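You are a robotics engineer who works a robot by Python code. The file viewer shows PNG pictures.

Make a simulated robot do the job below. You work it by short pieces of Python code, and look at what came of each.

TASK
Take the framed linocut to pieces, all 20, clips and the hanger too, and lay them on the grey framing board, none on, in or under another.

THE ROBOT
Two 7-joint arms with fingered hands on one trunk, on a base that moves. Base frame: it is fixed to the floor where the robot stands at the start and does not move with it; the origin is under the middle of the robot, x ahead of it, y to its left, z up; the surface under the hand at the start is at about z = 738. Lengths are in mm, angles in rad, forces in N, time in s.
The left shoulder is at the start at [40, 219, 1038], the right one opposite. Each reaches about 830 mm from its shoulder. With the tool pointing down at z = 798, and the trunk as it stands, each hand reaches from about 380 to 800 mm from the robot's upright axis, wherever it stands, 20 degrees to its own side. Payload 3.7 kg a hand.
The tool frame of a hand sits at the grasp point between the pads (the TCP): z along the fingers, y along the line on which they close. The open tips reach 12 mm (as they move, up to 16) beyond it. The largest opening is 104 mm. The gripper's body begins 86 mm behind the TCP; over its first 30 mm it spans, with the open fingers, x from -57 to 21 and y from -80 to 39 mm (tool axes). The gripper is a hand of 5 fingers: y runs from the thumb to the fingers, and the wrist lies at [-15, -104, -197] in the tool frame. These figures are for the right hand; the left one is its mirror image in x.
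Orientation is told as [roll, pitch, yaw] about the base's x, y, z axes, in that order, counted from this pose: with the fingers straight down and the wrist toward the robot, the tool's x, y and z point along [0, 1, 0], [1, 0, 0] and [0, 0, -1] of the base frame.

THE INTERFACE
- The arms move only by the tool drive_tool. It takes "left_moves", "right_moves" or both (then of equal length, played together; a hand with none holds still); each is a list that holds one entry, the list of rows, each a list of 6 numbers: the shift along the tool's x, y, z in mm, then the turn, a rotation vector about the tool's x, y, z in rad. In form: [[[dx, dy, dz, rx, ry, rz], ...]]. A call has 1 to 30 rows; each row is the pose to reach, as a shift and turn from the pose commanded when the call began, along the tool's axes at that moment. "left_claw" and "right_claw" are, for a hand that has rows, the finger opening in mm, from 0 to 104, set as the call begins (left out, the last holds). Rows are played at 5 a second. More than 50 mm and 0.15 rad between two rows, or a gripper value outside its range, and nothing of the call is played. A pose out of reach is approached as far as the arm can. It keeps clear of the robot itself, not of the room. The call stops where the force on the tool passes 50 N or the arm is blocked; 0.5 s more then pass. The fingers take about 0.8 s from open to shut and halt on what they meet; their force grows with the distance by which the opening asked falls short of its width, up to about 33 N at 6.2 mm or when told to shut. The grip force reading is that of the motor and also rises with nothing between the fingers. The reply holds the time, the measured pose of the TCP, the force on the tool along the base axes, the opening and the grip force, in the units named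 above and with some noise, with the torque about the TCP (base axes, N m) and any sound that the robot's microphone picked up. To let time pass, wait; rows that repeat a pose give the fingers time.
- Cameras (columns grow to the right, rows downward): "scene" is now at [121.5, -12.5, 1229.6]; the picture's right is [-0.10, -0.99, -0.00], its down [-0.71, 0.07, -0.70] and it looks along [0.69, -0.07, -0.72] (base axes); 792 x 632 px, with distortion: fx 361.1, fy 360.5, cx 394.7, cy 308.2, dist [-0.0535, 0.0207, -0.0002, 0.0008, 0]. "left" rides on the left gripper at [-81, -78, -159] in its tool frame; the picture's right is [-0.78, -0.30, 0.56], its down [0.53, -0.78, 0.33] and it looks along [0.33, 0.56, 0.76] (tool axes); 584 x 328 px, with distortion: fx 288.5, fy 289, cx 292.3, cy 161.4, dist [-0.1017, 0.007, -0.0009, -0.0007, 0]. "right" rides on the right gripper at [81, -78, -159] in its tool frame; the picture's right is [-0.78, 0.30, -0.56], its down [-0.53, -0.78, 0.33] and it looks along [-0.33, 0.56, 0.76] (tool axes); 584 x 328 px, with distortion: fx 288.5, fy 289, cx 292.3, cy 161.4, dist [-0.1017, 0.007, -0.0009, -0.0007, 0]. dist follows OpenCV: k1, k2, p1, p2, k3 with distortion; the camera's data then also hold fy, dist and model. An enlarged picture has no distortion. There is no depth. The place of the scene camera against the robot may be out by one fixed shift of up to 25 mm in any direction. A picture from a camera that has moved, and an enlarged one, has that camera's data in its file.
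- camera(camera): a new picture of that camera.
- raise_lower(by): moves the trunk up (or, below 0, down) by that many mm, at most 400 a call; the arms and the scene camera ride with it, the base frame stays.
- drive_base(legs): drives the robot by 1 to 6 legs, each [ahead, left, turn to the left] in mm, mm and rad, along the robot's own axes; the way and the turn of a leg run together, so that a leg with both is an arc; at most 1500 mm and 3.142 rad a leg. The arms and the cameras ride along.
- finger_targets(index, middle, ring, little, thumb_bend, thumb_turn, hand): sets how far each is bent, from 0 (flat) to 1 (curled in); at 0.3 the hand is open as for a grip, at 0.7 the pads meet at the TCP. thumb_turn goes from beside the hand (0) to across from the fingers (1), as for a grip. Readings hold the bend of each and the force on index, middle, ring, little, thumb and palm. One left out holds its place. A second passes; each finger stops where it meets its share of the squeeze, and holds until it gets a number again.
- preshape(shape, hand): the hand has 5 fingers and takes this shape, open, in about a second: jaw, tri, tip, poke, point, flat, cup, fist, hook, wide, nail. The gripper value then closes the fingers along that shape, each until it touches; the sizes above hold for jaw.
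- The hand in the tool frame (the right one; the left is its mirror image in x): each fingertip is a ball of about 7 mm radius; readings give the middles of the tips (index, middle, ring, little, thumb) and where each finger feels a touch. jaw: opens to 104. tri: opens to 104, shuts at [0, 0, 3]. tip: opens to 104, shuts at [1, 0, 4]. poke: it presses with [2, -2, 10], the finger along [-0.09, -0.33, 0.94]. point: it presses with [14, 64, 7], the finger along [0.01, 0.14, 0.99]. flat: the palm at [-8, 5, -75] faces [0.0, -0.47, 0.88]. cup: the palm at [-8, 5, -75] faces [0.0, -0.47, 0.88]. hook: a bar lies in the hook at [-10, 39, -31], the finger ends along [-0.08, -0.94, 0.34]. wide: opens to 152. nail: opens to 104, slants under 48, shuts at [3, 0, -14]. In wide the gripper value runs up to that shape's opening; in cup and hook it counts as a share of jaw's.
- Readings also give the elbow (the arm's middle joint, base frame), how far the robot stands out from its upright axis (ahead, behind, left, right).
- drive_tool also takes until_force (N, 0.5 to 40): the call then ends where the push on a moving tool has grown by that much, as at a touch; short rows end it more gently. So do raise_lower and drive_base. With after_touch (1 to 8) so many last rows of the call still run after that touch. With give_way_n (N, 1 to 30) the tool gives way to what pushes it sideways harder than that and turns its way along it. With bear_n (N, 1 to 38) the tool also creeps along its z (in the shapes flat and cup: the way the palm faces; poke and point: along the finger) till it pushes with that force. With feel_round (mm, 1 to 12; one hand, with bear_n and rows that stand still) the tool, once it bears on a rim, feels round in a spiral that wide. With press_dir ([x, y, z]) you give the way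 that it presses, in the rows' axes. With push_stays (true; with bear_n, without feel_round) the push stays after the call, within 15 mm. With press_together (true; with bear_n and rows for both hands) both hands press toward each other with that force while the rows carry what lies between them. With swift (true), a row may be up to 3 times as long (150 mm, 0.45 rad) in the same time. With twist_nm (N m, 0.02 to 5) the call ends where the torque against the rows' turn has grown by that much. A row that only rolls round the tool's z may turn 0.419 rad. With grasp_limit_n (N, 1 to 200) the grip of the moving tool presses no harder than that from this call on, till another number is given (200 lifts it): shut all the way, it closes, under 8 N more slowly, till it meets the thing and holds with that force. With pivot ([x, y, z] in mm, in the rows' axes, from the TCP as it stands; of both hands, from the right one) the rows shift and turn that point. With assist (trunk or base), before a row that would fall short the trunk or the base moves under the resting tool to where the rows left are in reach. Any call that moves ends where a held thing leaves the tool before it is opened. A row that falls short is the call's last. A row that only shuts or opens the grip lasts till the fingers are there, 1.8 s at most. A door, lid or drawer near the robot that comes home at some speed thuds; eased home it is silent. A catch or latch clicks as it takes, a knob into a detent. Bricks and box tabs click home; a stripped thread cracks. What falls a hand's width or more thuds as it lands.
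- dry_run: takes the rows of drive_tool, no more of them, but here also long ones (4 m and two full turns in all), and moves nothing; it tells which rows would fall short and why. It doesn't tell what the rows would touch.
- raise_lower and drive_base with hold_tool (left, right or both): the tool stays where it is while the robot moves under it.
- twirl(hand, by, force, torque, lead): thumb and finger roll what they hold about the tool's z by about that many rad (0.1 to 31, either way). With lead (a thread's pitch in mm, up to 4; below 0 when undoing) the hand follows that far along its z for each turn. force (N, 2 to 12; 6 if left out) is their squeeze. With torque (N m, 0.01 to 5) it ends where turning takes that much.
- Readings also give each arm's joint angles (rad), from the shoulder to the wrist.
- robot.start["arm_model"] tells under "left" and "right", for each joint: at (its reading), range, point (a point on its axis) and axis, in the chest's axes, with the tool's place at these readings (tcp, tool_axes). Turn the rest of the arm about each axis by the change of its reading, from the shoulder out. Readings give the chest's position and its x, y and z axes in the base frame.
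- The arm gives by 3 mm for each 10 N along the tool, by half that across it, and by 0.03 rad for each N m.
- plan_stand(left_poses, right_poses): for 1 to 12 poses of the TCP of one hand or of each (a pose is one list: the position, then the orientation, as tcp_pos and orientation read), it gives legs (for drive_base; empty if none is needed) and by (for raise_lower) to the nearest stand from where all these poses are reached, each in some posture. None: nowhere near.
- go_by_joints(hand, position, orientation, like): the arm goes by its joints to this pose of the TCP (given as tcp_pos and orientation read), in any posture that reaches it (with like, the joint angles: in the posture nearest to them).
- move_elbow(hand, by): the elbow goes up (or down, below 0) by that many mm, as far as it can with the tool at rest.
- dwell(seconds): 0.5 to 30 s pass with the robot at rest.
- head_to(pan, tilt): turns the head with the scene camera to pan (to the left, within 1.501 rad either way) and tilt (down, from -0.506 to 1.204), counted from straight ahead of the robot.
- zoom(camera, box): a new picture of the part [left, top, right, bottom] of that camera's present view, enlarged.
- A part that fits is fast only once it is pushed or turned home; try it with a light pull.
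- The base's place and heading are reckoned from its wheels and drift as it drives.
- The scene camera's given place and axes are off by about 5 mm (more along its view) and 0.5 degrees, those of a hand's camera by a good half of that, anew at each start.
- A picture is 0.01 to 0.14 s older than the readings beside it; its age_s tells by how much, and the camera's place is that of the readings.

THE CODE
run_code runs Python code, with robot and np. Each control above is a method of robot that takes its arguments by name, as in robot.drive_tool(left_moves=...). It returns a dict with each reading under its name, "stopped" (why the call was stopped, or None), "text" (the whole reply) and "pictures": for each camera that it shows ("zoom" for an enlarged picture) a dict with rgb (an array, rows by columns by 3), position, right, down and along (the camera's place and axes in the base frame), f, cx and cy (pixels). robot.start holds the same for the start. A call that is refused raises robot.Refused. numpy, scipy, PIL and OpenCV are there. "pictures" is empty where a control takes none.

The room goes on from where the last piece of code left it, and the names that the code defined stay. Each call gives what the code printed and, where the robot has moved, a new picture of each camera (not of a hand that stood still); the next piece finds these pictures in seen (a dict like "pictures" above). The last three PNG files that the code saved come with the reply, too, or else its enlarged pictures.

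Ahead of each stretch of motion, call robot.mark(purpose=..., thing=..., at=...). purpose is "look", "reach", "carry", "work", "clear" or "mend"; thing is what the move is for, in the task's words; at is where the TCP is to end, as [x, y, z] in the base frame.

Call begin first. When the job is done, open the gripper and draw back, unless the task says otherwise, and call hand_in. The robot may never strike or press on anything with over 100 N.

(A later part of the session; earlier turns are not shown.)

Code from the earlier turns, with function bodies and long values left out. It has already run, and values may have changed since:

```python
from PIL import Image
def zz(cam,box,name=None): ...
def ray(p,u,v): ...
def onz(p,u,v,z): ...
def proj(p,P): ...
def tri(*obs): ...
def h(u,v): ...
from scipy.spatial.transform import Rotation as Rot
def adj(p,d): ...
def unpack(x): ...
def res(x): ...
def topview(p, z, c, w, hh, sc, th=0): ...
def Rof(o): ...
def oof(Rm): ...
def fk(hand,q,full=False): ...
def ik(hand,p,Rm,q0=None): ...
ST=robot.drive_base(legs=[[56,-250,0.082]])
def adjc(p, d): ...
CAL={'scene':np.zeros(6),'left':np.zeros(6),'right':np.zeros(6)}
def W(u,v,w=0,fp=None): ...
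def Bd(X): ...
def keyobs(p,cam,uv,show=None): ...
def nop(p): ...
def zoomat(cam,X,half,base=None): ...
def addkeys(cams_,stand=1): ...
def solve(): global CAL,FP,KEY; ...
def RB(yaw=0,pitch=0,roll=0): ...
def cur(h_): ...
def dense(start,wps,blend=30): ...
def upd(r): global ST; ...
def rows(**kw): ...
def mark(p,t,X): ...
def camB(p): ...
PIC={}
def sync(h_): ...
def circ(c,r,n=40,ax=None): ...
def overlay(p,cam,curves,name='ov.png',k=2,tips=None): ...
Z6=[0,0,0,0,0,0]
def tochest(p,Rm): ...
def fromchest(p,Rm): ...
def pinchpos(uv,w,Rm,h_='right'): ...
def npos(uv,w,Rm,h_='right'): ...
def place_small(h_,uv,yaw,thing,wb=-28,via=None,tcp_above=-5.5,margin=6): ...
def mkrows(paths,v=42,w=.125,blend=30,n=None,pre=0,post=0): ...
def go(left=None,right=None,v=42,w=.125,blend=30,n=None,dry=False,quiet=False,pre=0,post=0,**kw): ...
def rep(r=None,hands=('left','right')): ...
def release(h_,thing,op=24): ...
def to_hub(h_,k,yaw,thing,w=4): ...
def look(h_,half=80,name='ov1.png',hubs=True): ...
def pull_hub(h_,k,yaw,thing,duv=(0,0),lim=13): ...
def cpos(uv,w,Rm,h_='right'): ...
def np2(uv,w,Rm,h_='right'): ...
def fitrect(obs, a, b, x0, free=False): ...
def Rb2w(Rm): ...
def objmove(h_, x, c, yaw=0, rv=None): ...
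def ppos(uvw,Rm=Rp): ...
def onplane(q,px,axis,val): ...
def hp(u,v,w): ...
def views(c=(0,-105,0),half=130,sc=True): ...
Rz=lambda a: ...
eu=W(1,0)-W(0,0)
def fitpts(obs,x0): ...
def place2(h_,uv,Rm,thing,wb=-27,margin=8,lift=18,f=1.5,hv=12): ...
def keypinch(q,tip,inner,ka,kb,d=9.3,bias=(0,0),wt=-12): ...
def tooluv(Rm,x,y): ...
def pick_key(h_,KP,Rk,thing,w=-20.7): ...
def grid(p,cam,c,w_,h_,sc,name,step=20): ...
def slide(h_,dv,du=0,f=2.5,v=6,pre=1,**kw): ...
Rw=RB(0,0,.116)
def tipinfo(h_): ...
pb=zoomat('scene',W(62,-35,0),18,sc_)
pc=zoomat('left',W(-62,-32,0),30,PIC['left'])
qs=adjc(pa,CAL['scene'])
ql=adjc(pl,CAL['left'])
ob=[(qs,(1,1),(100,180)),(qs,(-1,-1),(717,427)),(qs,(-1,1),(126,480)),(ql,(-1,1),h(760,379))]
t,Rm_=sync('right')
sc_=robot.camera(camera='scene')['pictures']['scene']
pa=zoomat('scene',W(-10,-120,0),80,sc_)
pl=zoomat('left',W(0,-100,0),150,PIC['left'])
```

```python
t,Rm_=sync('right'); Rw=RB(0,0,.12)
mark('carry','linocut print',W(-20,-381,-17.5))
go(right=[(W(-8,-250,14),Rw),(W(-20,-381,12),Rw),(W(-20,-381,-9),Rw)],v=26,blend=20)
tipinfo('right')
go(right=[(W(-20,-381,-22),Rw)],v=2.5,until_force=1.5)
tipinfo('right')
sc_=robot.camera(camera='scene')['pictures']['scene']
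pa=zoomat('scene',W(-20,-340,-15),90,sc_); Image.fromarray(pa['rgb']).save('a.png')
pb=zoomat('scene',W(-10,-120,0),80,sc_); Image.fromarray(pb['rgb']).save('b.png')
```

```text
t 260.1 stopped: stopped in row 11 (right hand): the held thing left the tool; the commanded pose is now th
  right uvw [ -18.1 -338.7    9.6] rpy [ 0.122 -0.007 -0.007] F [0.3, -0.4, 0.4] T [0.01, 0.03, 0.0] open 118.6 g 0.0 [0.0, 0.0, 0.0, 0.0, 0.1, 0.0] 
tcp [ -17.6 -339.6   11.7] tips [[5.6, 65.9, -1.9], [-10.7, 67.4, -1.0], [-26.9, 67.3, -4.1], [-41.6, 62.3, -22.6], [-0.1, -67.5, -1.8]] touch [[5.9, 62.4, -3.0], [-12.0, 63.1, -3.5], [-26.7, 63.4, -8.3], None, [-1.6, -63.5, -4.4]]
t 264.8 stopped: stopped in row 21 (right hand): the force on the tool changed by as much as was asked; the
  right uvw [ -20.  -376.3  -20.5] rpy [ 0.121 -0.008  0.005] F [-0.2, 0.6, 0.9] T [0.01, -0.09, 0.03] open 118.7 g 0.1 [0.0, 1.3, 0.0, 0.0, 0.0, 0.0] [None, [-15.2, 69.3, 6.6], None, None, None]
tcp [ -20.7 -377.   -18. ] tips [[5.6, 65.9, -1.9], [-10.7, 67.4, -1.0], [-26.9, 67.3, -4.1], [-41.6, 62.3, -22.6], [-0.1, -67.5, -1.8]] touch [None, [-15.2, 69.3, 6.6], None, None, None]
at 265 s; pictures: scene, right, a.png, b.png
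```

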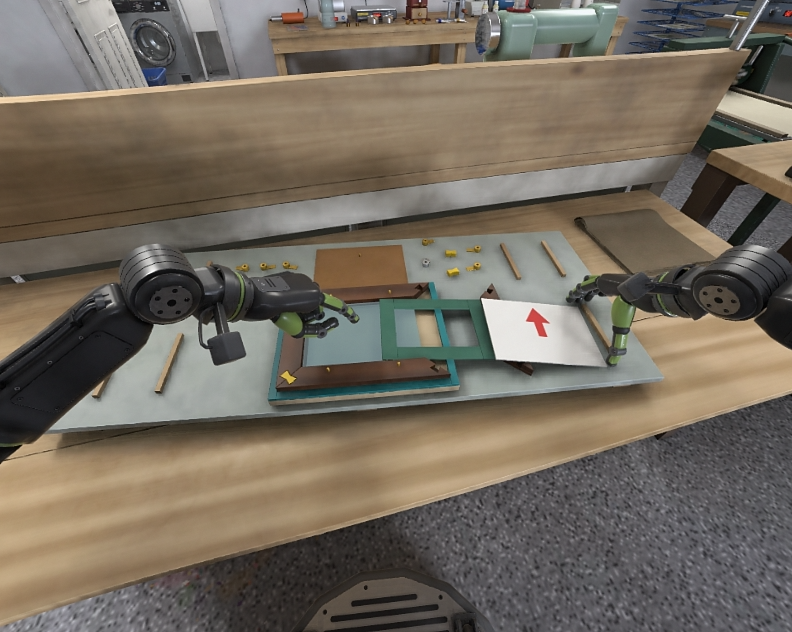

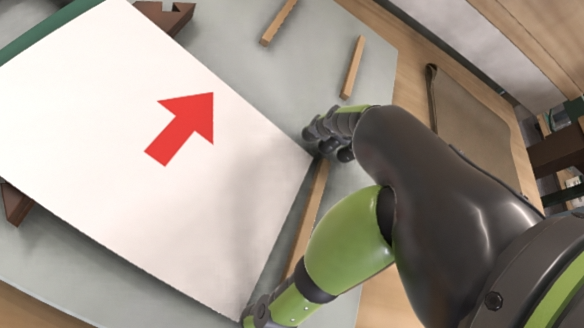

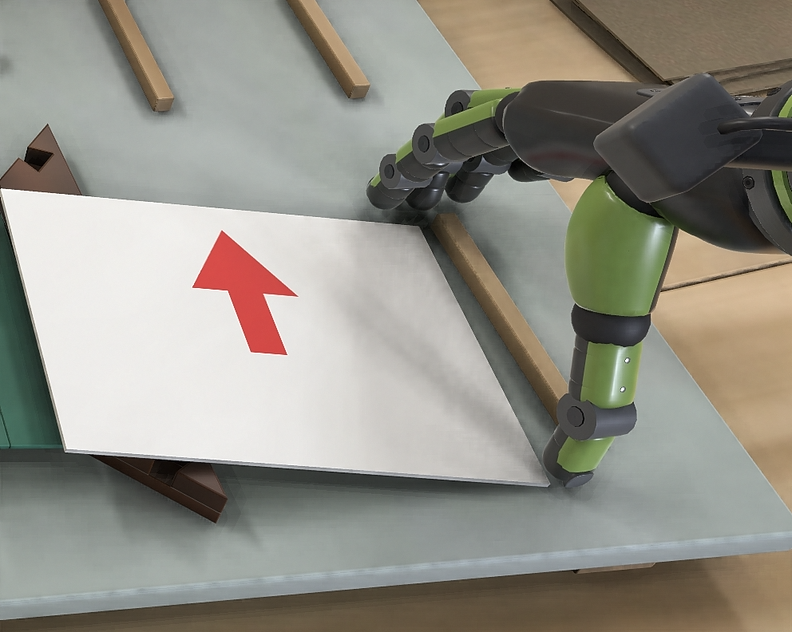

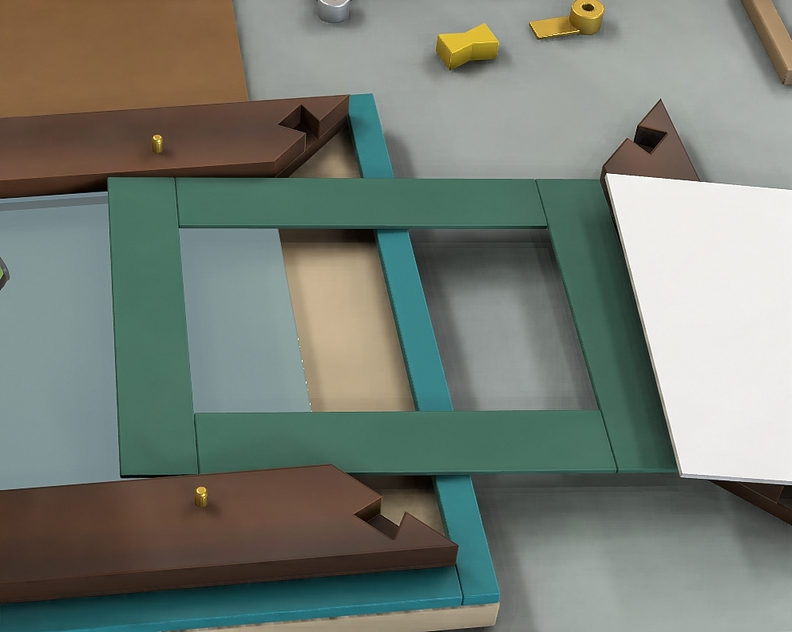

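```python
qa=adjc(pa,CAL['scene']); qb=adjc(pb,CAL['scene']); sync('right'); qf=adjc(PIC['right'],CAL['right'])
ob=[(qa,(1,-1),(420,226)),(qa,(-1,-1),(550,483)),(qa,(-1,1),(65,448)),(qb,(1,1),(607,174)),(qb,(-1,1),(682,474)),(qf,(1,-1),(315,156)),(qf,(-1,-1),(238,322))]
PR,e=fitrect(ob,126.7,178,np.r_[-15,-290,-14,.13,0,0.]); print(PR,e)
for s in((1,1),(1,-1),(-1,1),(-1,-1)): print(s,PR[:3]+Rot.from_rotvec(PR[3:6]).apply([s[0]*63.35,s[1]*89,0]))
ob=[(qb,(1,1),(108,177)),(qb,(-1,1),(120,473))]
for px in[(108,177),(120,473),(178,228),(194,413),(547,227),(599,408)]: print(onplane(qb,px,2,0),onplane(qb,px,2,-8))
```

```text
[ -21.404 -287.036  -13.264    0.129   -0.013   -0.086] [-0.1 -0.9 -0.1 -0.1  0.1  0.4 -0.3 -0.5 -0.3 -0.1 -0.8  1.3  0.5  0.1]
(1, 1) [  49.232 -204.564   -1.296]
(1, -1) [  34.185 -380.428  -24.308]
(-1, 1) [ -76.993 -193.644   -2.22 ]
(-1, -1) [ -92.04  -369.507  -25.232]
[ 62.649 -32.508   0.   ] [ 70.759 -32.804  -8.   ]
[-62.11  -27.628   0.   ] [-56.328 -27.832  -8.   ]
[ 36.073 -54.225   0.   ] [ 43.687 -54.926  -8.   ]
[-42.031 -51.683   0.   ] [-35.875 -52.337  -8.   ]
[  24.449 -177.416    0.   ] [  31.846 -180.417   -8.   ]
[ -52.17  -174.954    0.   ] [ -46.203 -177.909   -8.   ]
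at 265 s; pictures: none, as the robot has not moved
```

```python
Rg=RB(-.086,-.012,.07); c=PR[:2]+15*np.array([np.sin(.086),np.cos(.086)])+[.7,0]
t,_=sync('right')
mark('mend','linocut print',W(*c,-19.3))
rows(right_moves=[[[0,0,-3,0,0,0]]],right_claw=146)
t,_=sync('right')
go(right=[(W(-27,-365,-8),Rg),(W(c[0]-2,c[1]-15,-8),Rg),(W(*c,-16),Rg)],v=22,blend=10)
sync('right')
go(right=[(W(*c,-19.5),Rg)],n=3,v=3,right_claw=134)
t,_=sync('right'); print(Bd(t))
p=zoomat('right',W(0,-280,-13),170,PIC['right']); overlay(p,'right',[],'ov1.png')
pa=zoomat('scene',W(-20,-290,-15),80,robot.camera(camera='scene')['pictures']['scene']); Image.fromarray(pa['rgb']).save('a.png')
```

```text
t 266.1 stopped: 
  right uvw [ -20.6 -374.3  -16.6] rpy [ 0.125 -0.005  0.003] F [0.4, -0.6, 0.2] T [-0.04, -0.01, 0.0] open 145.9 g 0.1 [0.0, 0.0, 0.0, 0.1, 0.0, 0.1] 
t 268.1 stopped: 
  right uvw [ -19.4 -272.4  -18.9] rpy [ 0.062 -0.008 -0.087] F [-0.1, -0.1, 1.1] T [0.01, -0.01, -0.01] open 145.9 g 0.1 [0.0, 0.0, 0.0, 0.0, 0.1, 0.0] 
t 269.3 stopped: 
  right uvw [ -17.5 -270.7  -21. ] rpy [ 0.072 -0.008 -0.088] F [0.1, -0.3, 0.7] T [-0.01, 0.0, -0.03] open 132.4 g 4.7 [0.9, 0.0, 0.0, 0.1, 0.7, 0.1] [[6.4, 66.0, -10.4], None, None, None, [-0.4, -61.9, -10.9]]
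[ -18.211 -271.639  -19.65 ]
at 269 s; pictures: scene, right, ov1.png, a.png
```

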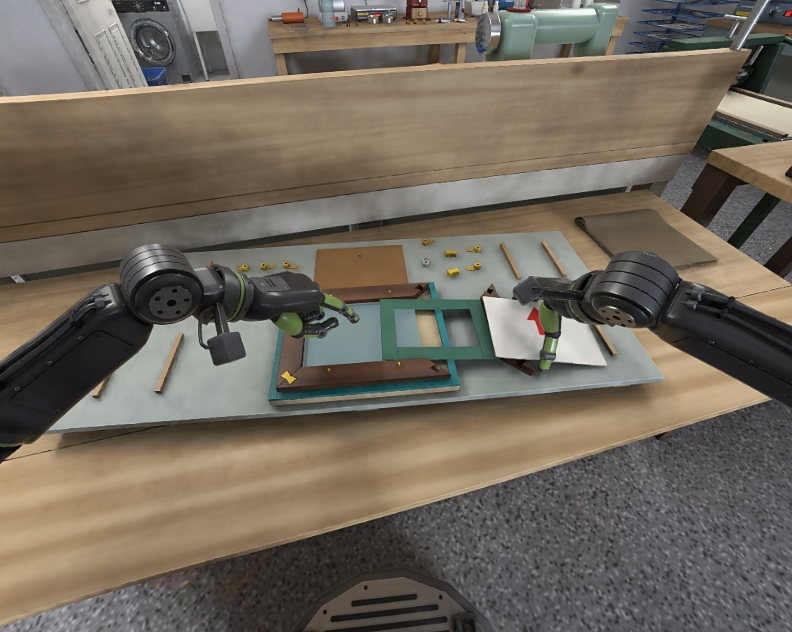

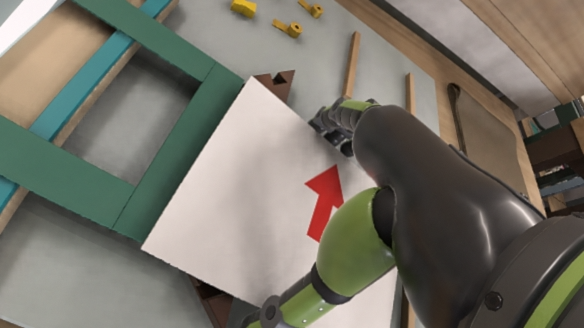

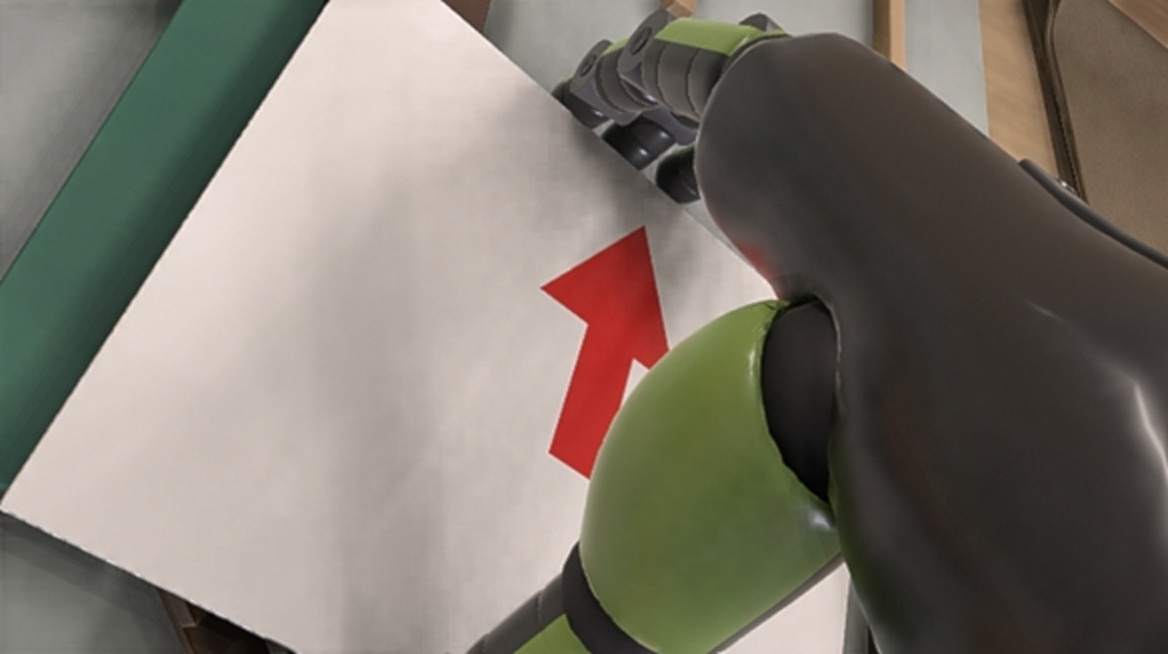

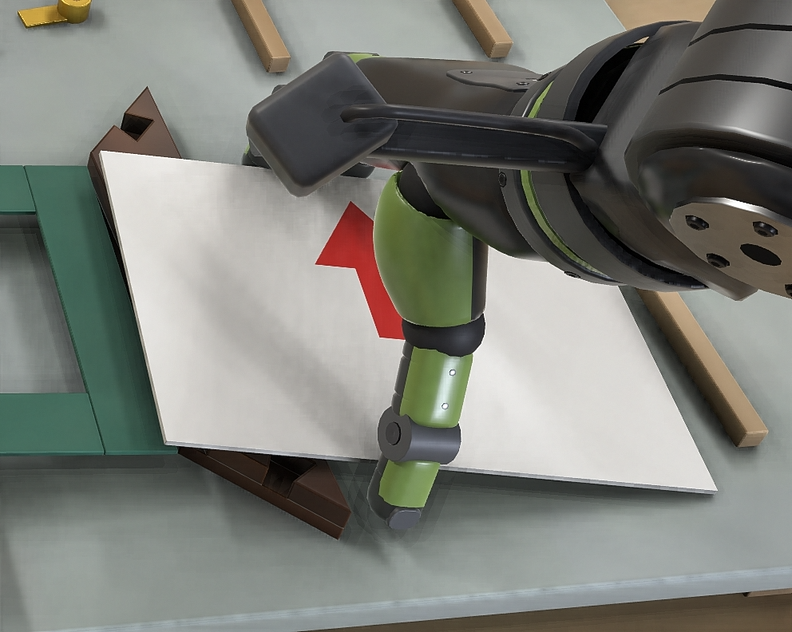

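```python
t,Rm_=sync('right')
mark('carry','linocut print',W(-20,-333,-19))
rows(right_moves=[[Z6]],right_claw=123,grasp_limit_n=3.5)
R1=RB(-.07,-.012,.0); R2=RB(0,-.012,-.05)
r=go(right=[(t+[0,0,8],R1),(W(-20,-333,-12),R2),(W(-20,-333,-18),R2)],v=16,blend=6)
tipinfo('right')
p=zoomat('right',W(0,-320,-13),190,PIC['right']); overlay(p,'right',[],'ov1.png')
pa=zoomat('scene',W(-20,-320,-15),80,robot.camera(camera='scene')['pictures']['scene']); Image.fromarray(pa['rgb']).save('a.png')
```

```text
t 270.5 stopped: 
  right uvw [ -17.7 -271.   -21.2] rpy [ 0.072 -0.01  -0.088] F [-0.5, 1.0, 1.7] T [0.04, -0.09, 0.01] open 126.8 g 3.3 [3.2, 0.5, 1.2, 0.0, 4.9, 0.0] [[8.2, 63.7, -9.6], [-10.9, 63.8, -7.4], [-28.1, 63.6, -6.4], None, [0.3, -63.2, -11.6]]
  > right_mean force: [0.1, 0.01, 1.35]
t 272.5 stopped: 
  right uvw [ -20.9 -334.1  -18.3] rpy [-0.051 -0.012 -0.006] F [0.4, -0.3, -0.4] T [0.05, 0.0, 0.01] open 125.7 g 3.5 [1.4, 1.0, 1.3, 0.0, 3.5, 0.0] [[7.2, 63.7, -8.4], [-11.3, 63.0, -4.5], [-27.2, 61.9, -5.7], None, [-0.1, -62.7, -10.1]]
tcp [ -21.4 -333.1  -18.2] tips [[5.7, 70.9, -3.7], [-11.1, 68.7, -2.2], [-26.8, 67.5, -4.7], [-43.0, 62.1, -21.6], [-0.1, -70.8, -4.3]] touch [[7.2, 63.7, -8.4], [-11.3, 63.0, -4.5], [-27.2, 61.9, -5.7], None, [-0.1, -62.7, -10.1]]
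at 272 s; pictures: scene, right, ov1.png, a.png
```

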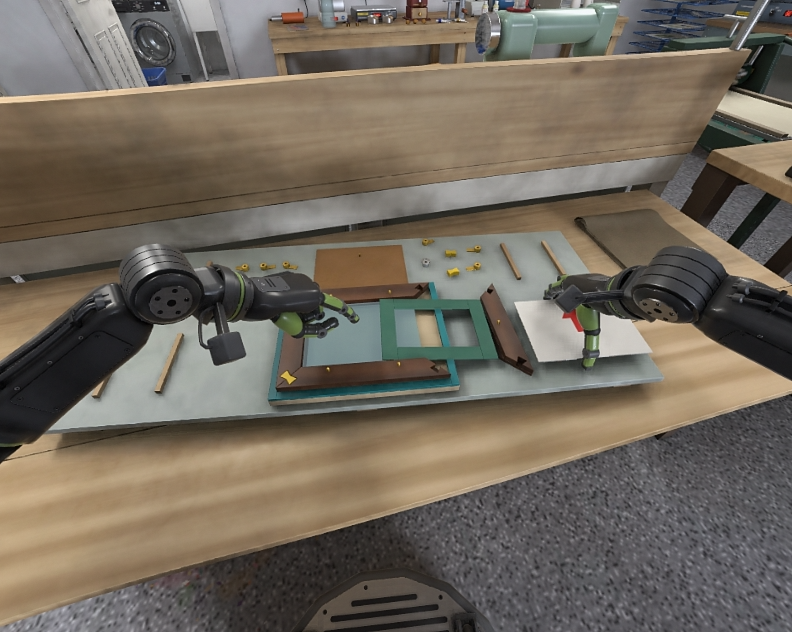

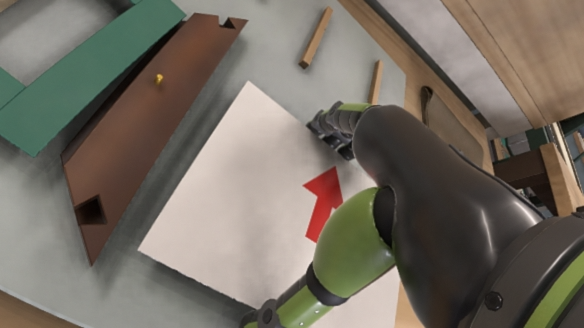

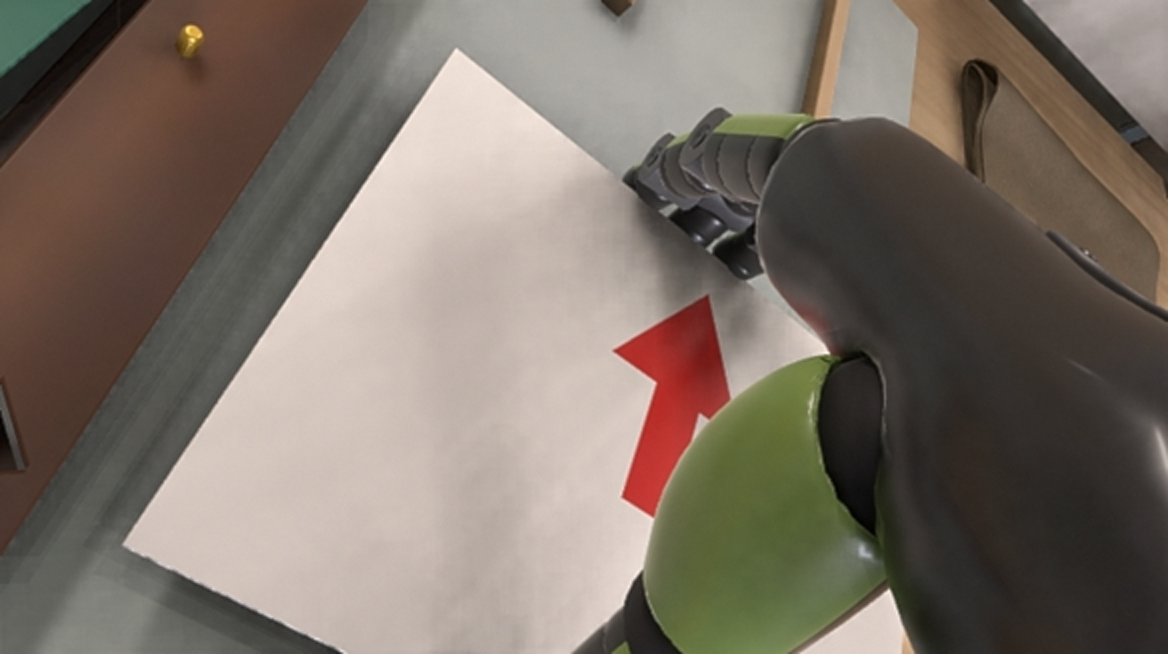

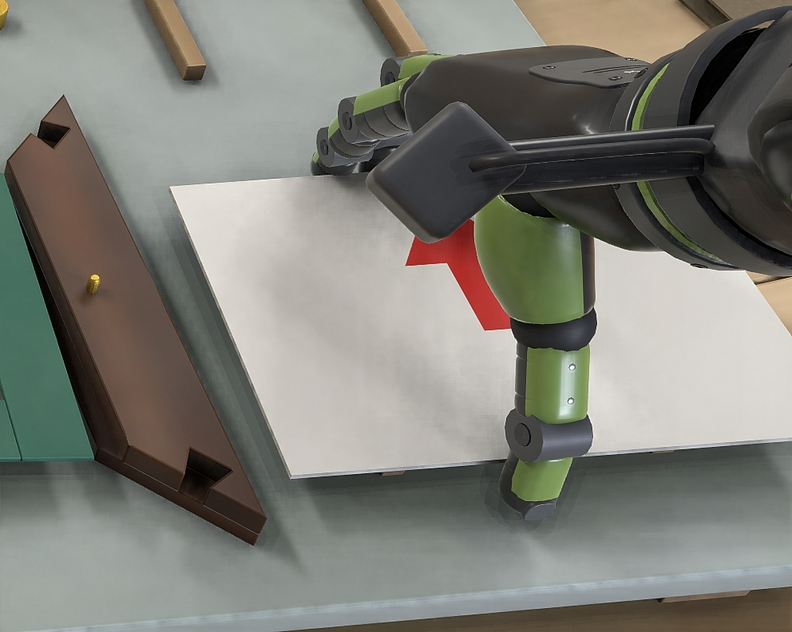

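```python
t,Rm_=sync('right')
go(right=[(t+[0,0,-4],None)],v=2,until_force=1.5)
t,_=sync('right'); mark('clear','linocut print',t)
rows(right_moves=[[Z6]],right_claw=142)
tr,_=sync('right'); tl,_=sync('left')
MP=np.array([-1,-42.]); Rm1=RB(-np.pi/2-.035,-.04)
mark('reach','mat',np2(MP,-6,Rm1,'left'))
go(right=[(tr+[0,0,55],None),(W(0,-270,60),RB(0))],left=[(tl+[0,0,20],None),(np2(MP,42,Rm1,'left'),Rm1)],v=30,blend=25)
upd(robot.preshape(shape='nail',hand='left'))
sync('left')
go(left=[(np2(MP,25,Rm1,'left'),Rm1)],n=4,left_claw=37)
sync('left')
go(left=[(np2(MP,6,Rm1,'left'),Rm1)],v=12)
t,_=sync('left')
strip=np.array([W(62.6,-32.5,0),W(-62.1,-27.6,0),W(-61,-51.4,-1.8),W(63,-56,-1.8)])
p=zoomat('left',t+[0,0,0],110,PIC['left']); overlay(p,'left',[strip],'ov1.png',tips='left')
pa=zoomat('scene',W(-20,-320,-15),90,robot.camera(camera='scene')['pictures']['scene']); Image.fromarray(pa['rgb']).save('a.png')
```

```text
t 273.9 stopped: stopped in row 3 (right hand): the force on the tool changed by as much as was asked; the 
  right uvw [ -20.5 -331.9  -24.5] rpy [-0.052 -0.015 -0.006] F [-0.2, -0.5, 0.4] T [0.0, -0.08, -0.04] open 126.2 g 3.4 [1.5, 2.4, 1.4, 0.0, 3.7, 0.0] [[7.4, 64.0, -8.4], [-8.7, 67.4, -0.3], [-26.3, 63.3, -7.0], None, [-1.4, -63.3, -10.1]]
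t 275.6 stopped: 
  right uvw [ -20.3 -331.5  -24.3] rpy [-0.052 -0.012 -0.004] F [-0.4, -0.4, -0.4] T [-0.03, 0.0, -0.02] open 142.3 g 0.0 [0.0, 0.0, 0.0, 0.0, 0.1, 0.0] 
  > right_mean force: [-0.02, -0.13, 0.39]
t 278.6 stopped: 
  left uvw [  4.4 -41.2  33.9] rpy [ 0.001 -0.041 -1.605] F [-1.2, -0.2, 0.8] T [0.03, 0.01, 0.02] open 0.0 g 0.1 [0.0, 0.0, 0.1, 0.0, 0.0, 0.0] 
  right uvw [   0.6 -268.6   56.3] rpy [0.005 0.002 0.002] F [0.5, 0.0, -0.3] T [0.0, 0.0, 0.02] open 142.3 g 0.0 [0.0, 0.0, 0.0, 0.1, 0.1, 0.0] 
t 281.6 stopped: 
  left uvw [  2.2 -42.9  17. ] rpy [ 0.001 -0.041 -1.605] F [0.2, 0.4, -0.4] T [-0.02, -0.02, -0.02] open 39.3 g 6.8 [0.1, 0.1, 0.1, 0.1, 0.0, 0.1] 
t 282.7 stopped: 
  left uvw [  5.1 -42.3  -0.9] rpy [ 0.001 -0.041 -1.605] F [-0.3, -0.3, -0.4] T [-0.01, 0.01, 0.01] open 36.8 g 0.1 [0.0, 0.0, 0.1, 0.1, 0.1, 0.0]
at 283 s; pictures: scene, right, left, ov1.png, a.png
```

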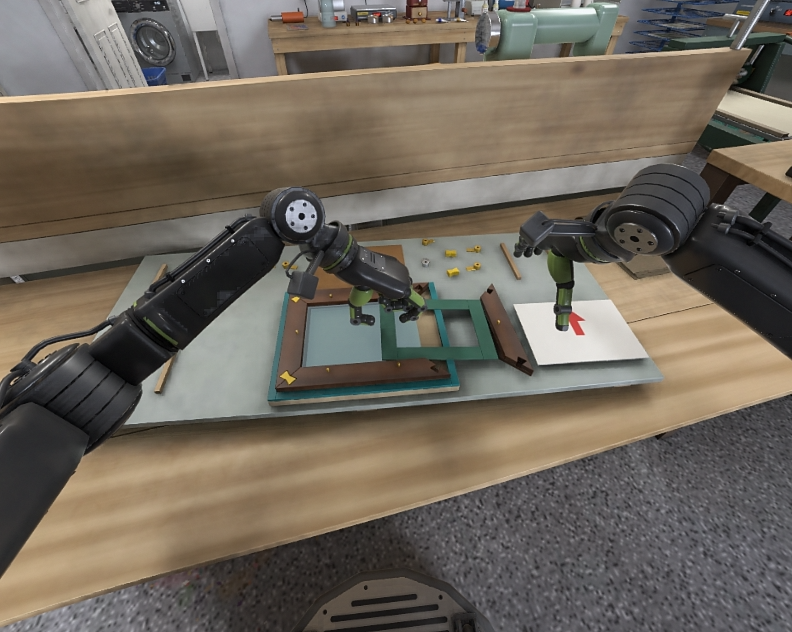

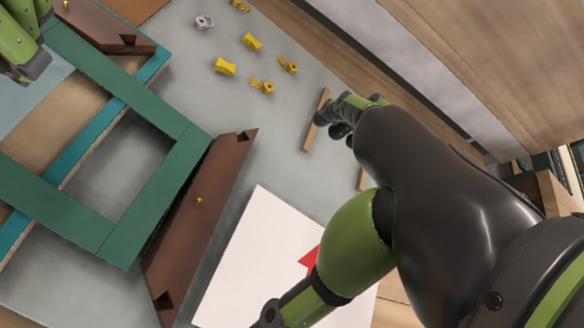

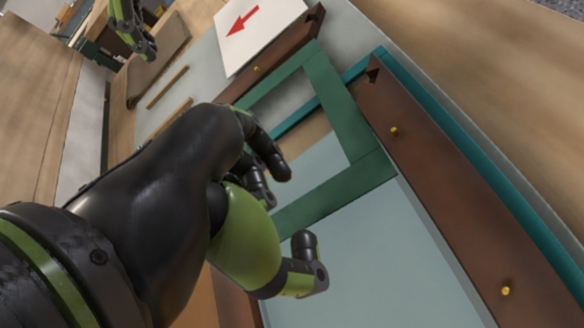

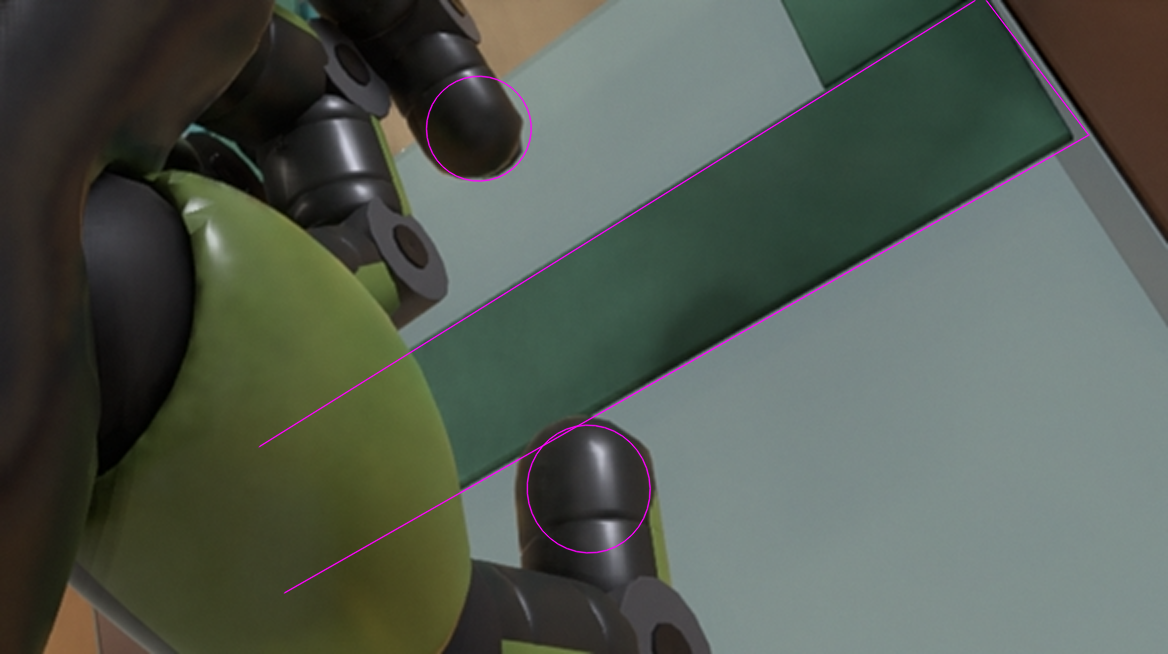

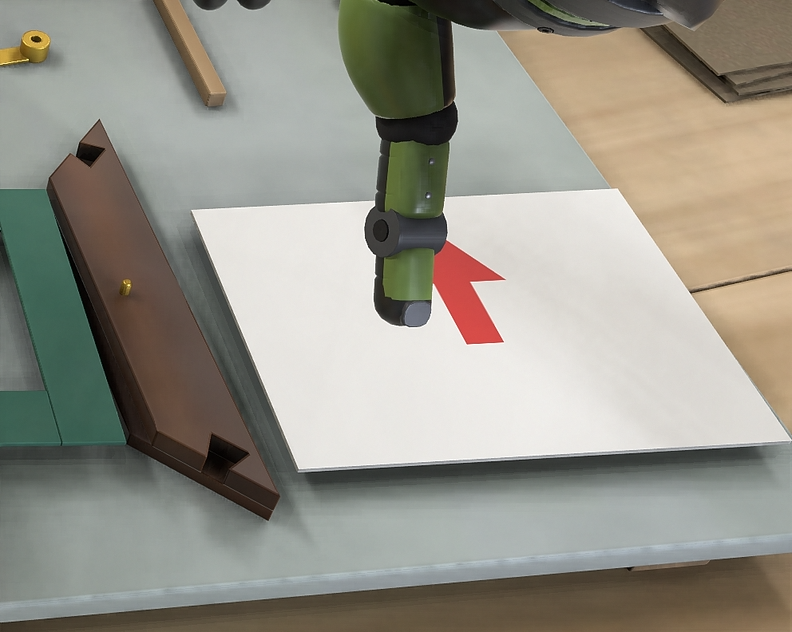

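```python
MP=np.array([0,-42.]); sync('left')
go(left=[(np2(MP,-2,Rm1,'left'),Rm1),(np2(MP,-11,Rm1,'left'),Rm1)],v=3,blend=1,until_force=2)
t,Rm_=sync('left'); print(Bd(t+Rm_@np.array([-3.1,-.8,-5.8])))
mark('carry','mat',W(83,343,-24))
rows(left_moves=[[Z6]*4],left_claw=0,bear_n=2.5,grasp_limit_n=8)
tipinfo('left'); t,_=cur('left'); GM=cur('left')
p=zoomat('left',t+[0,0,0],90,PIC['left']); overlay(p,'left',[],'ov1.png')
if ST['left_opening']>10:
    go(left=[(t+[0,0,20],None)],v=5)
    tipinfo('left')
pa=zoomat('scene',W(-10,-115,5),80,robot.camera(camera='scene')['pictures']['scene']); Image.fromarray(pa['rgb']).save('a.png')
sync('right'); pr=zoomat('right',W(0,-130,5),130,PIC['right']); overlay(pr,'right',[],'ov2.png')
```

```text
t 284.5 stopped: stopped in row 6 (left hand): the force on the tool changed by as much as was asked; the c
  left uvw [  4.  -42.6 -14.3] rpy [ 0.001 -0.041 -1.605] F [0.6, 0.5, 1.8] T [0.03, 0.01, -0.01] open 37.0 g 0.0 [0.0, 0.0, 0.0, 0.0, 1.3, 0.0] [None, None, None, None, [0.8, -28.3, -7.1]]
[  0.204 -42.765  -7.763]
t 287.3 stopped: 
  left uvw [  4.  -42.1 -14.1] rpy [ 0.001 -0.041 -1.605] F [0.0, 0.6, 2.2] T [0.04, 0.01, 0.0] open 16.4 g 5.3 [6.7, 0.0, 0.0, 0.0, 11.0, 0.0] [[-0.6, 6.7, -8.3], None, None, None, [-3.2, -17.3, -8.1]]
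  > left_mean force: [0.37, 0.99, 2.87]
tcp [  3.2 -43.4 -13.3] tips [[-4.4, 12.4, -13.9], [8.3, -2.8, -53.8], [25.4, -7.6, -61.8], [36.1, -6.9, -66.6], [-2.5, -22.4, -14.8]] touch [[-0.6, 6.7, -8.3], None, None, None, [-3.2, -17.3, -8.1]]
t 288.7 stopped: 
  left uvw [  3.5 -43.3   6.2] rpy [ 0.001 -0.041 -1.605] F [-1.1, 0.0, 0.8] T [0.03, -0.01, -0.02] open 14.7 g 8.6 [9.6, 0.1, 0.0, 0.0, 10.6, 0.0] [[1.0, 8.5, -6.0], None, None, None, [-3.5, -16.3, -9.2]]
tcp [  3.4 -43.7   5.8] tips [[-3.0, 11.8, -12.1], [9.3, -2.9, -57.8], [25.4, -5.1, -64.4], [36.7, -4.8, -69.8], [-3.1, -20.7, -16.2]] touch [[1.0, 8.5, -6.0], None, None, None, [-3.5, -16.3, -9.2]]
at 289 s; pictures: scene, left, ov1.png, a.png, ov2.png
```

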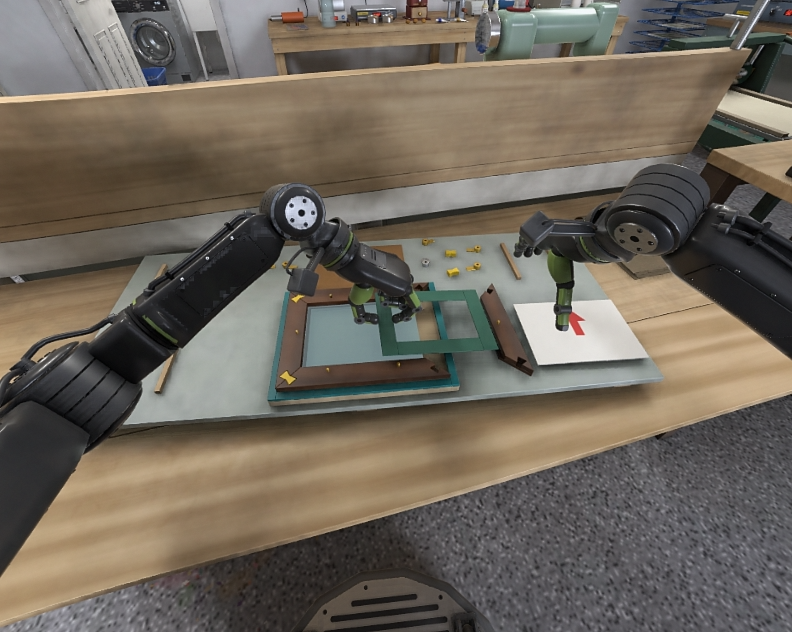

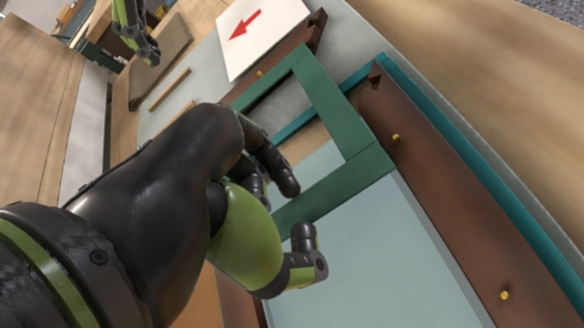

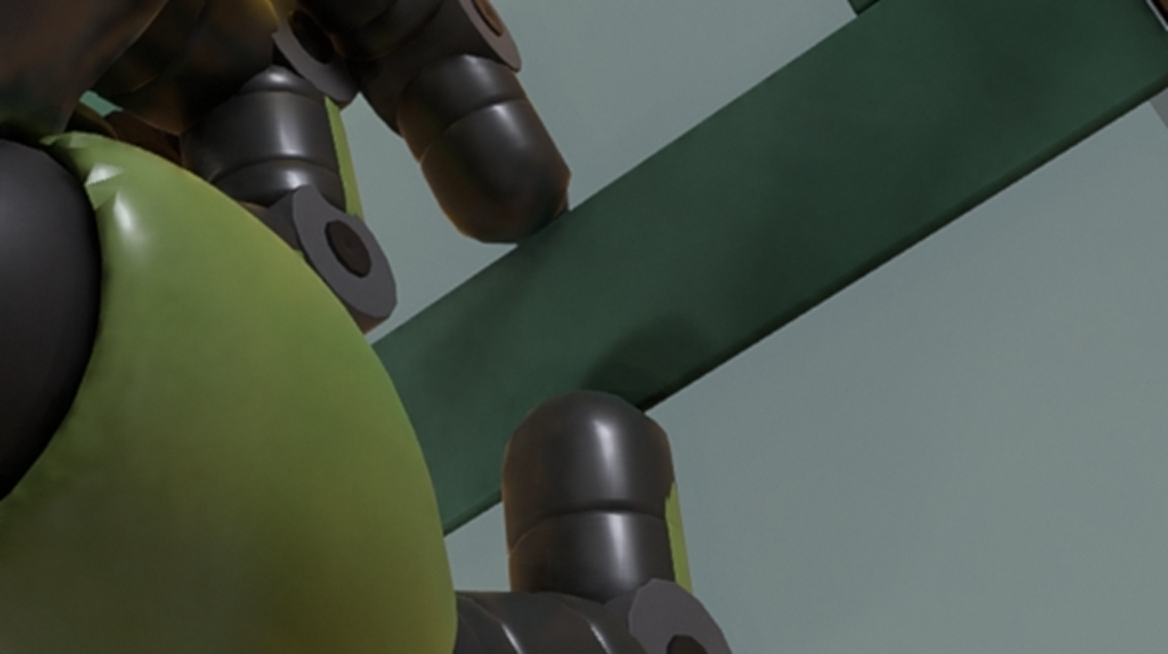

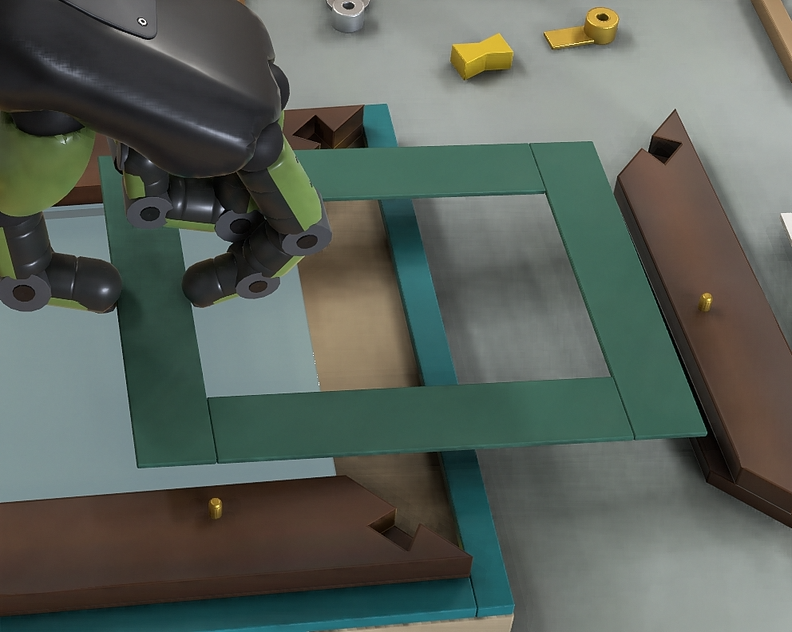

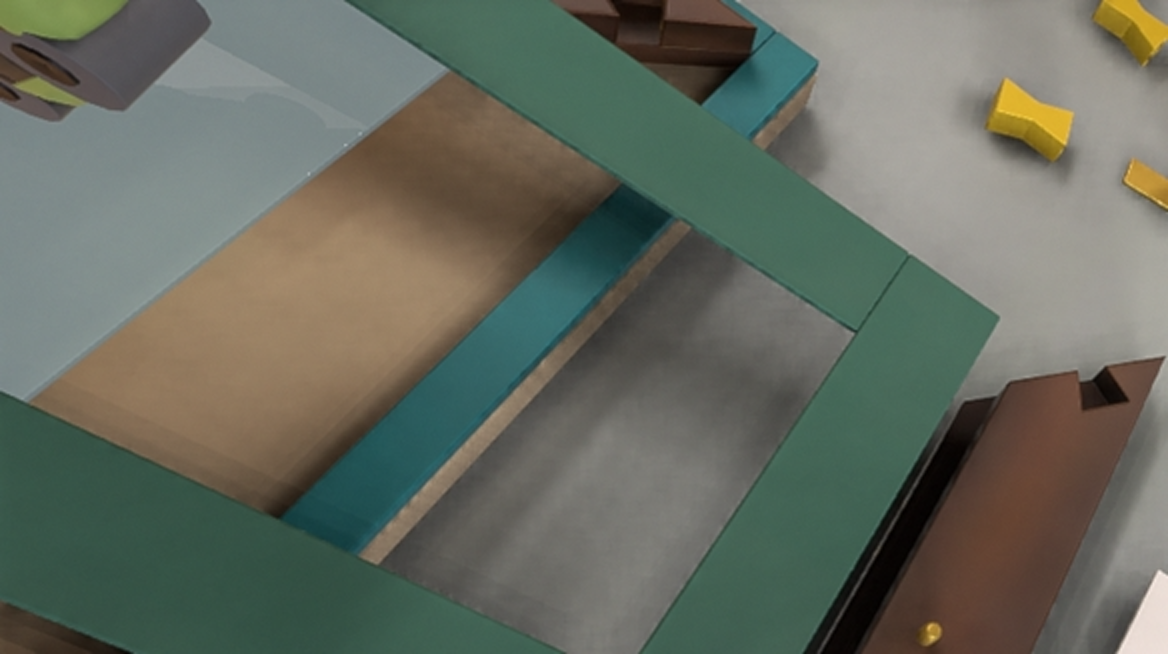

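```python
qa=adjc(pa,CAL['scene']); qr=adjc(pr,CAL['right']); sync('left'); ql=adjc(PIC['left'],CAL['left'])
ob=[(qa,(1,1),(99,156)),(qa,(-1,1),(138,465)),(qa,(1,-1),(591,142)),(qa,(-1,-1),(707,433)),(qr,(1,-1),h(998,317)),(ql,(-1,1),(395,167)),(ql,(-1,-1),(308,42))]
MT,e=fitrect(ob,124,174.5,np.r_[0,-115,10,.05,0,0.],True); print(MT,e)
a=objmove('left',MT,(0,-105,26),0.05,rv=[.03,0,0]); m=objmove('left',MT,(95,130,26),.8); b=objmove('left',MT,(166,343,20),np.pi/2); c=objmove('left',MT,(166,343,-8),np.pi/2); d=objmove('left',MT,(166,343,-24),np.pi/2)
print(Bd(d[0]),oof(d[1])); print(go(left=[a,m,b,c,d],dry=True))
```

```text
[   1.93  -113.934    6.308    0.093   -0.025    0.028  127.179  173.17 ] [ 0.8 -0.6  0.4 -0.5 -0.2  0.8 -1.   1.2  0.4  0.   1.9  0.4 -2.3 -0.3]
[ 96.161 346.279 -31.094] [-0.022 -0.136  0.024]
every row is in reach
left fingertips at the last pose, as now bent (base frame): [[641.0, 149.0, 783.0], [619.0, 161.0, 827.0], [616.0, 177.0, 833.0], [615.0, 189.0, 838.0], [608.0, 148.0, 782.0]]
at 289 s; pictures: scene
```

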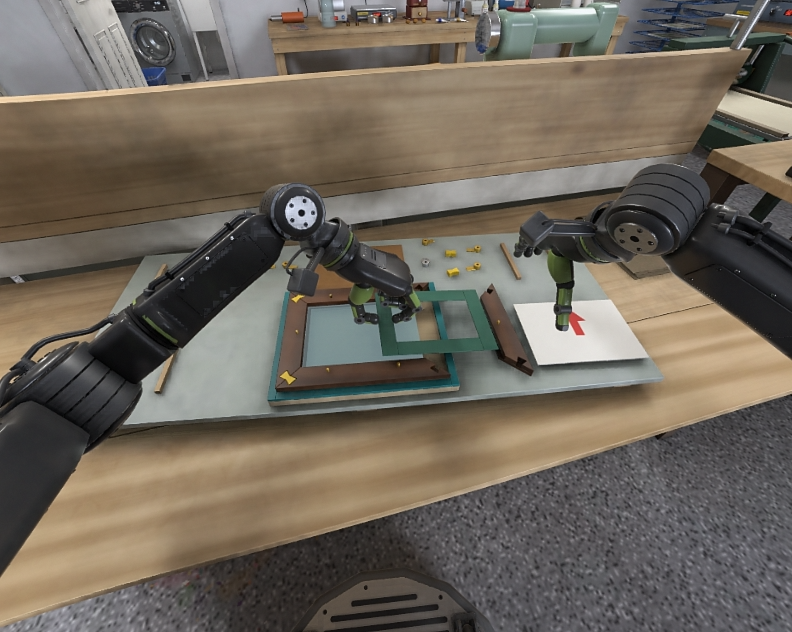

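```python
sync('left')
mark('carry','mat',d[0])
r=go(left=[a,m,b,c],v=32,w=.11,blend=40)
tipinfo('left')
if not r['stopped']:
    go(left=[d],v=2.5,until_force=1.2)
    tipinfo('left')
p=zoomat('left',W(160,343,-17),200,PIC['left']); overlay(p,'left',[],'ov1.png')
pa=zoomat('scene',W(150,330,-17),70,robot.camera(camera='scene')['pictures']['scene']); Image.fromarray(pa['rgb']).save('a.png')
```

```text
t 293.7 stopped: 
  left uvw [ 96.8 346.4 -13.8] rpy [-0.016 -0.135 -0.066] F [-0.5, 0.6, -0.1] T [0.0, -0.01, -0.03] open 15.4 g 8.0 [9.7, 0.1, 0.0, 0.0, 16.5, 0.1] [[0.8, 5.9, -6.6], None, None, None, [-2.5, -16.9, -7.1]]
tcp [ 95.1 346.5 -11. ] tips [[-2.8, 10.5, -12.4], [8.3, -1.7, -58.7], [24.7, -4.7, -65.7], [36.6, -6.2, -70.5], [-1.4, -21.9, -14.4]] touch [[0.8, 5.9, -6.6], None, None, None, [-2.5, -16.9, -7.1]]
t 295.9 stopped: stopped in row 9 (left hand): the force on the tool changed by as much as was asked; the c
  left uvw [ 96.4 346.5 -28.1] rpy [-0.017 -0.139 -0.057] F [0.2, 0.5, -0.4] T [0.01, -0.02, 0.01] open 16.5 g 5.4 [0.0, 0.0, 0.0, 0.1, 0.2, 0.1] 
tcp [ 95.5 346.8 -26.5] tips [[-4.0, 7.4, -15.4], [8.4, -3.4, -56.2], [25.5, -4.7, -64.6], [36.8, -5.9, -69.1], [0.1, -20.5, -16.6]] touch [[0.8, 5.9, -6.6], None, None, None, [-2.5, -16.9, -7.1]]
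at 297 s; pictures: scene, left, ov1.png, a.png
```

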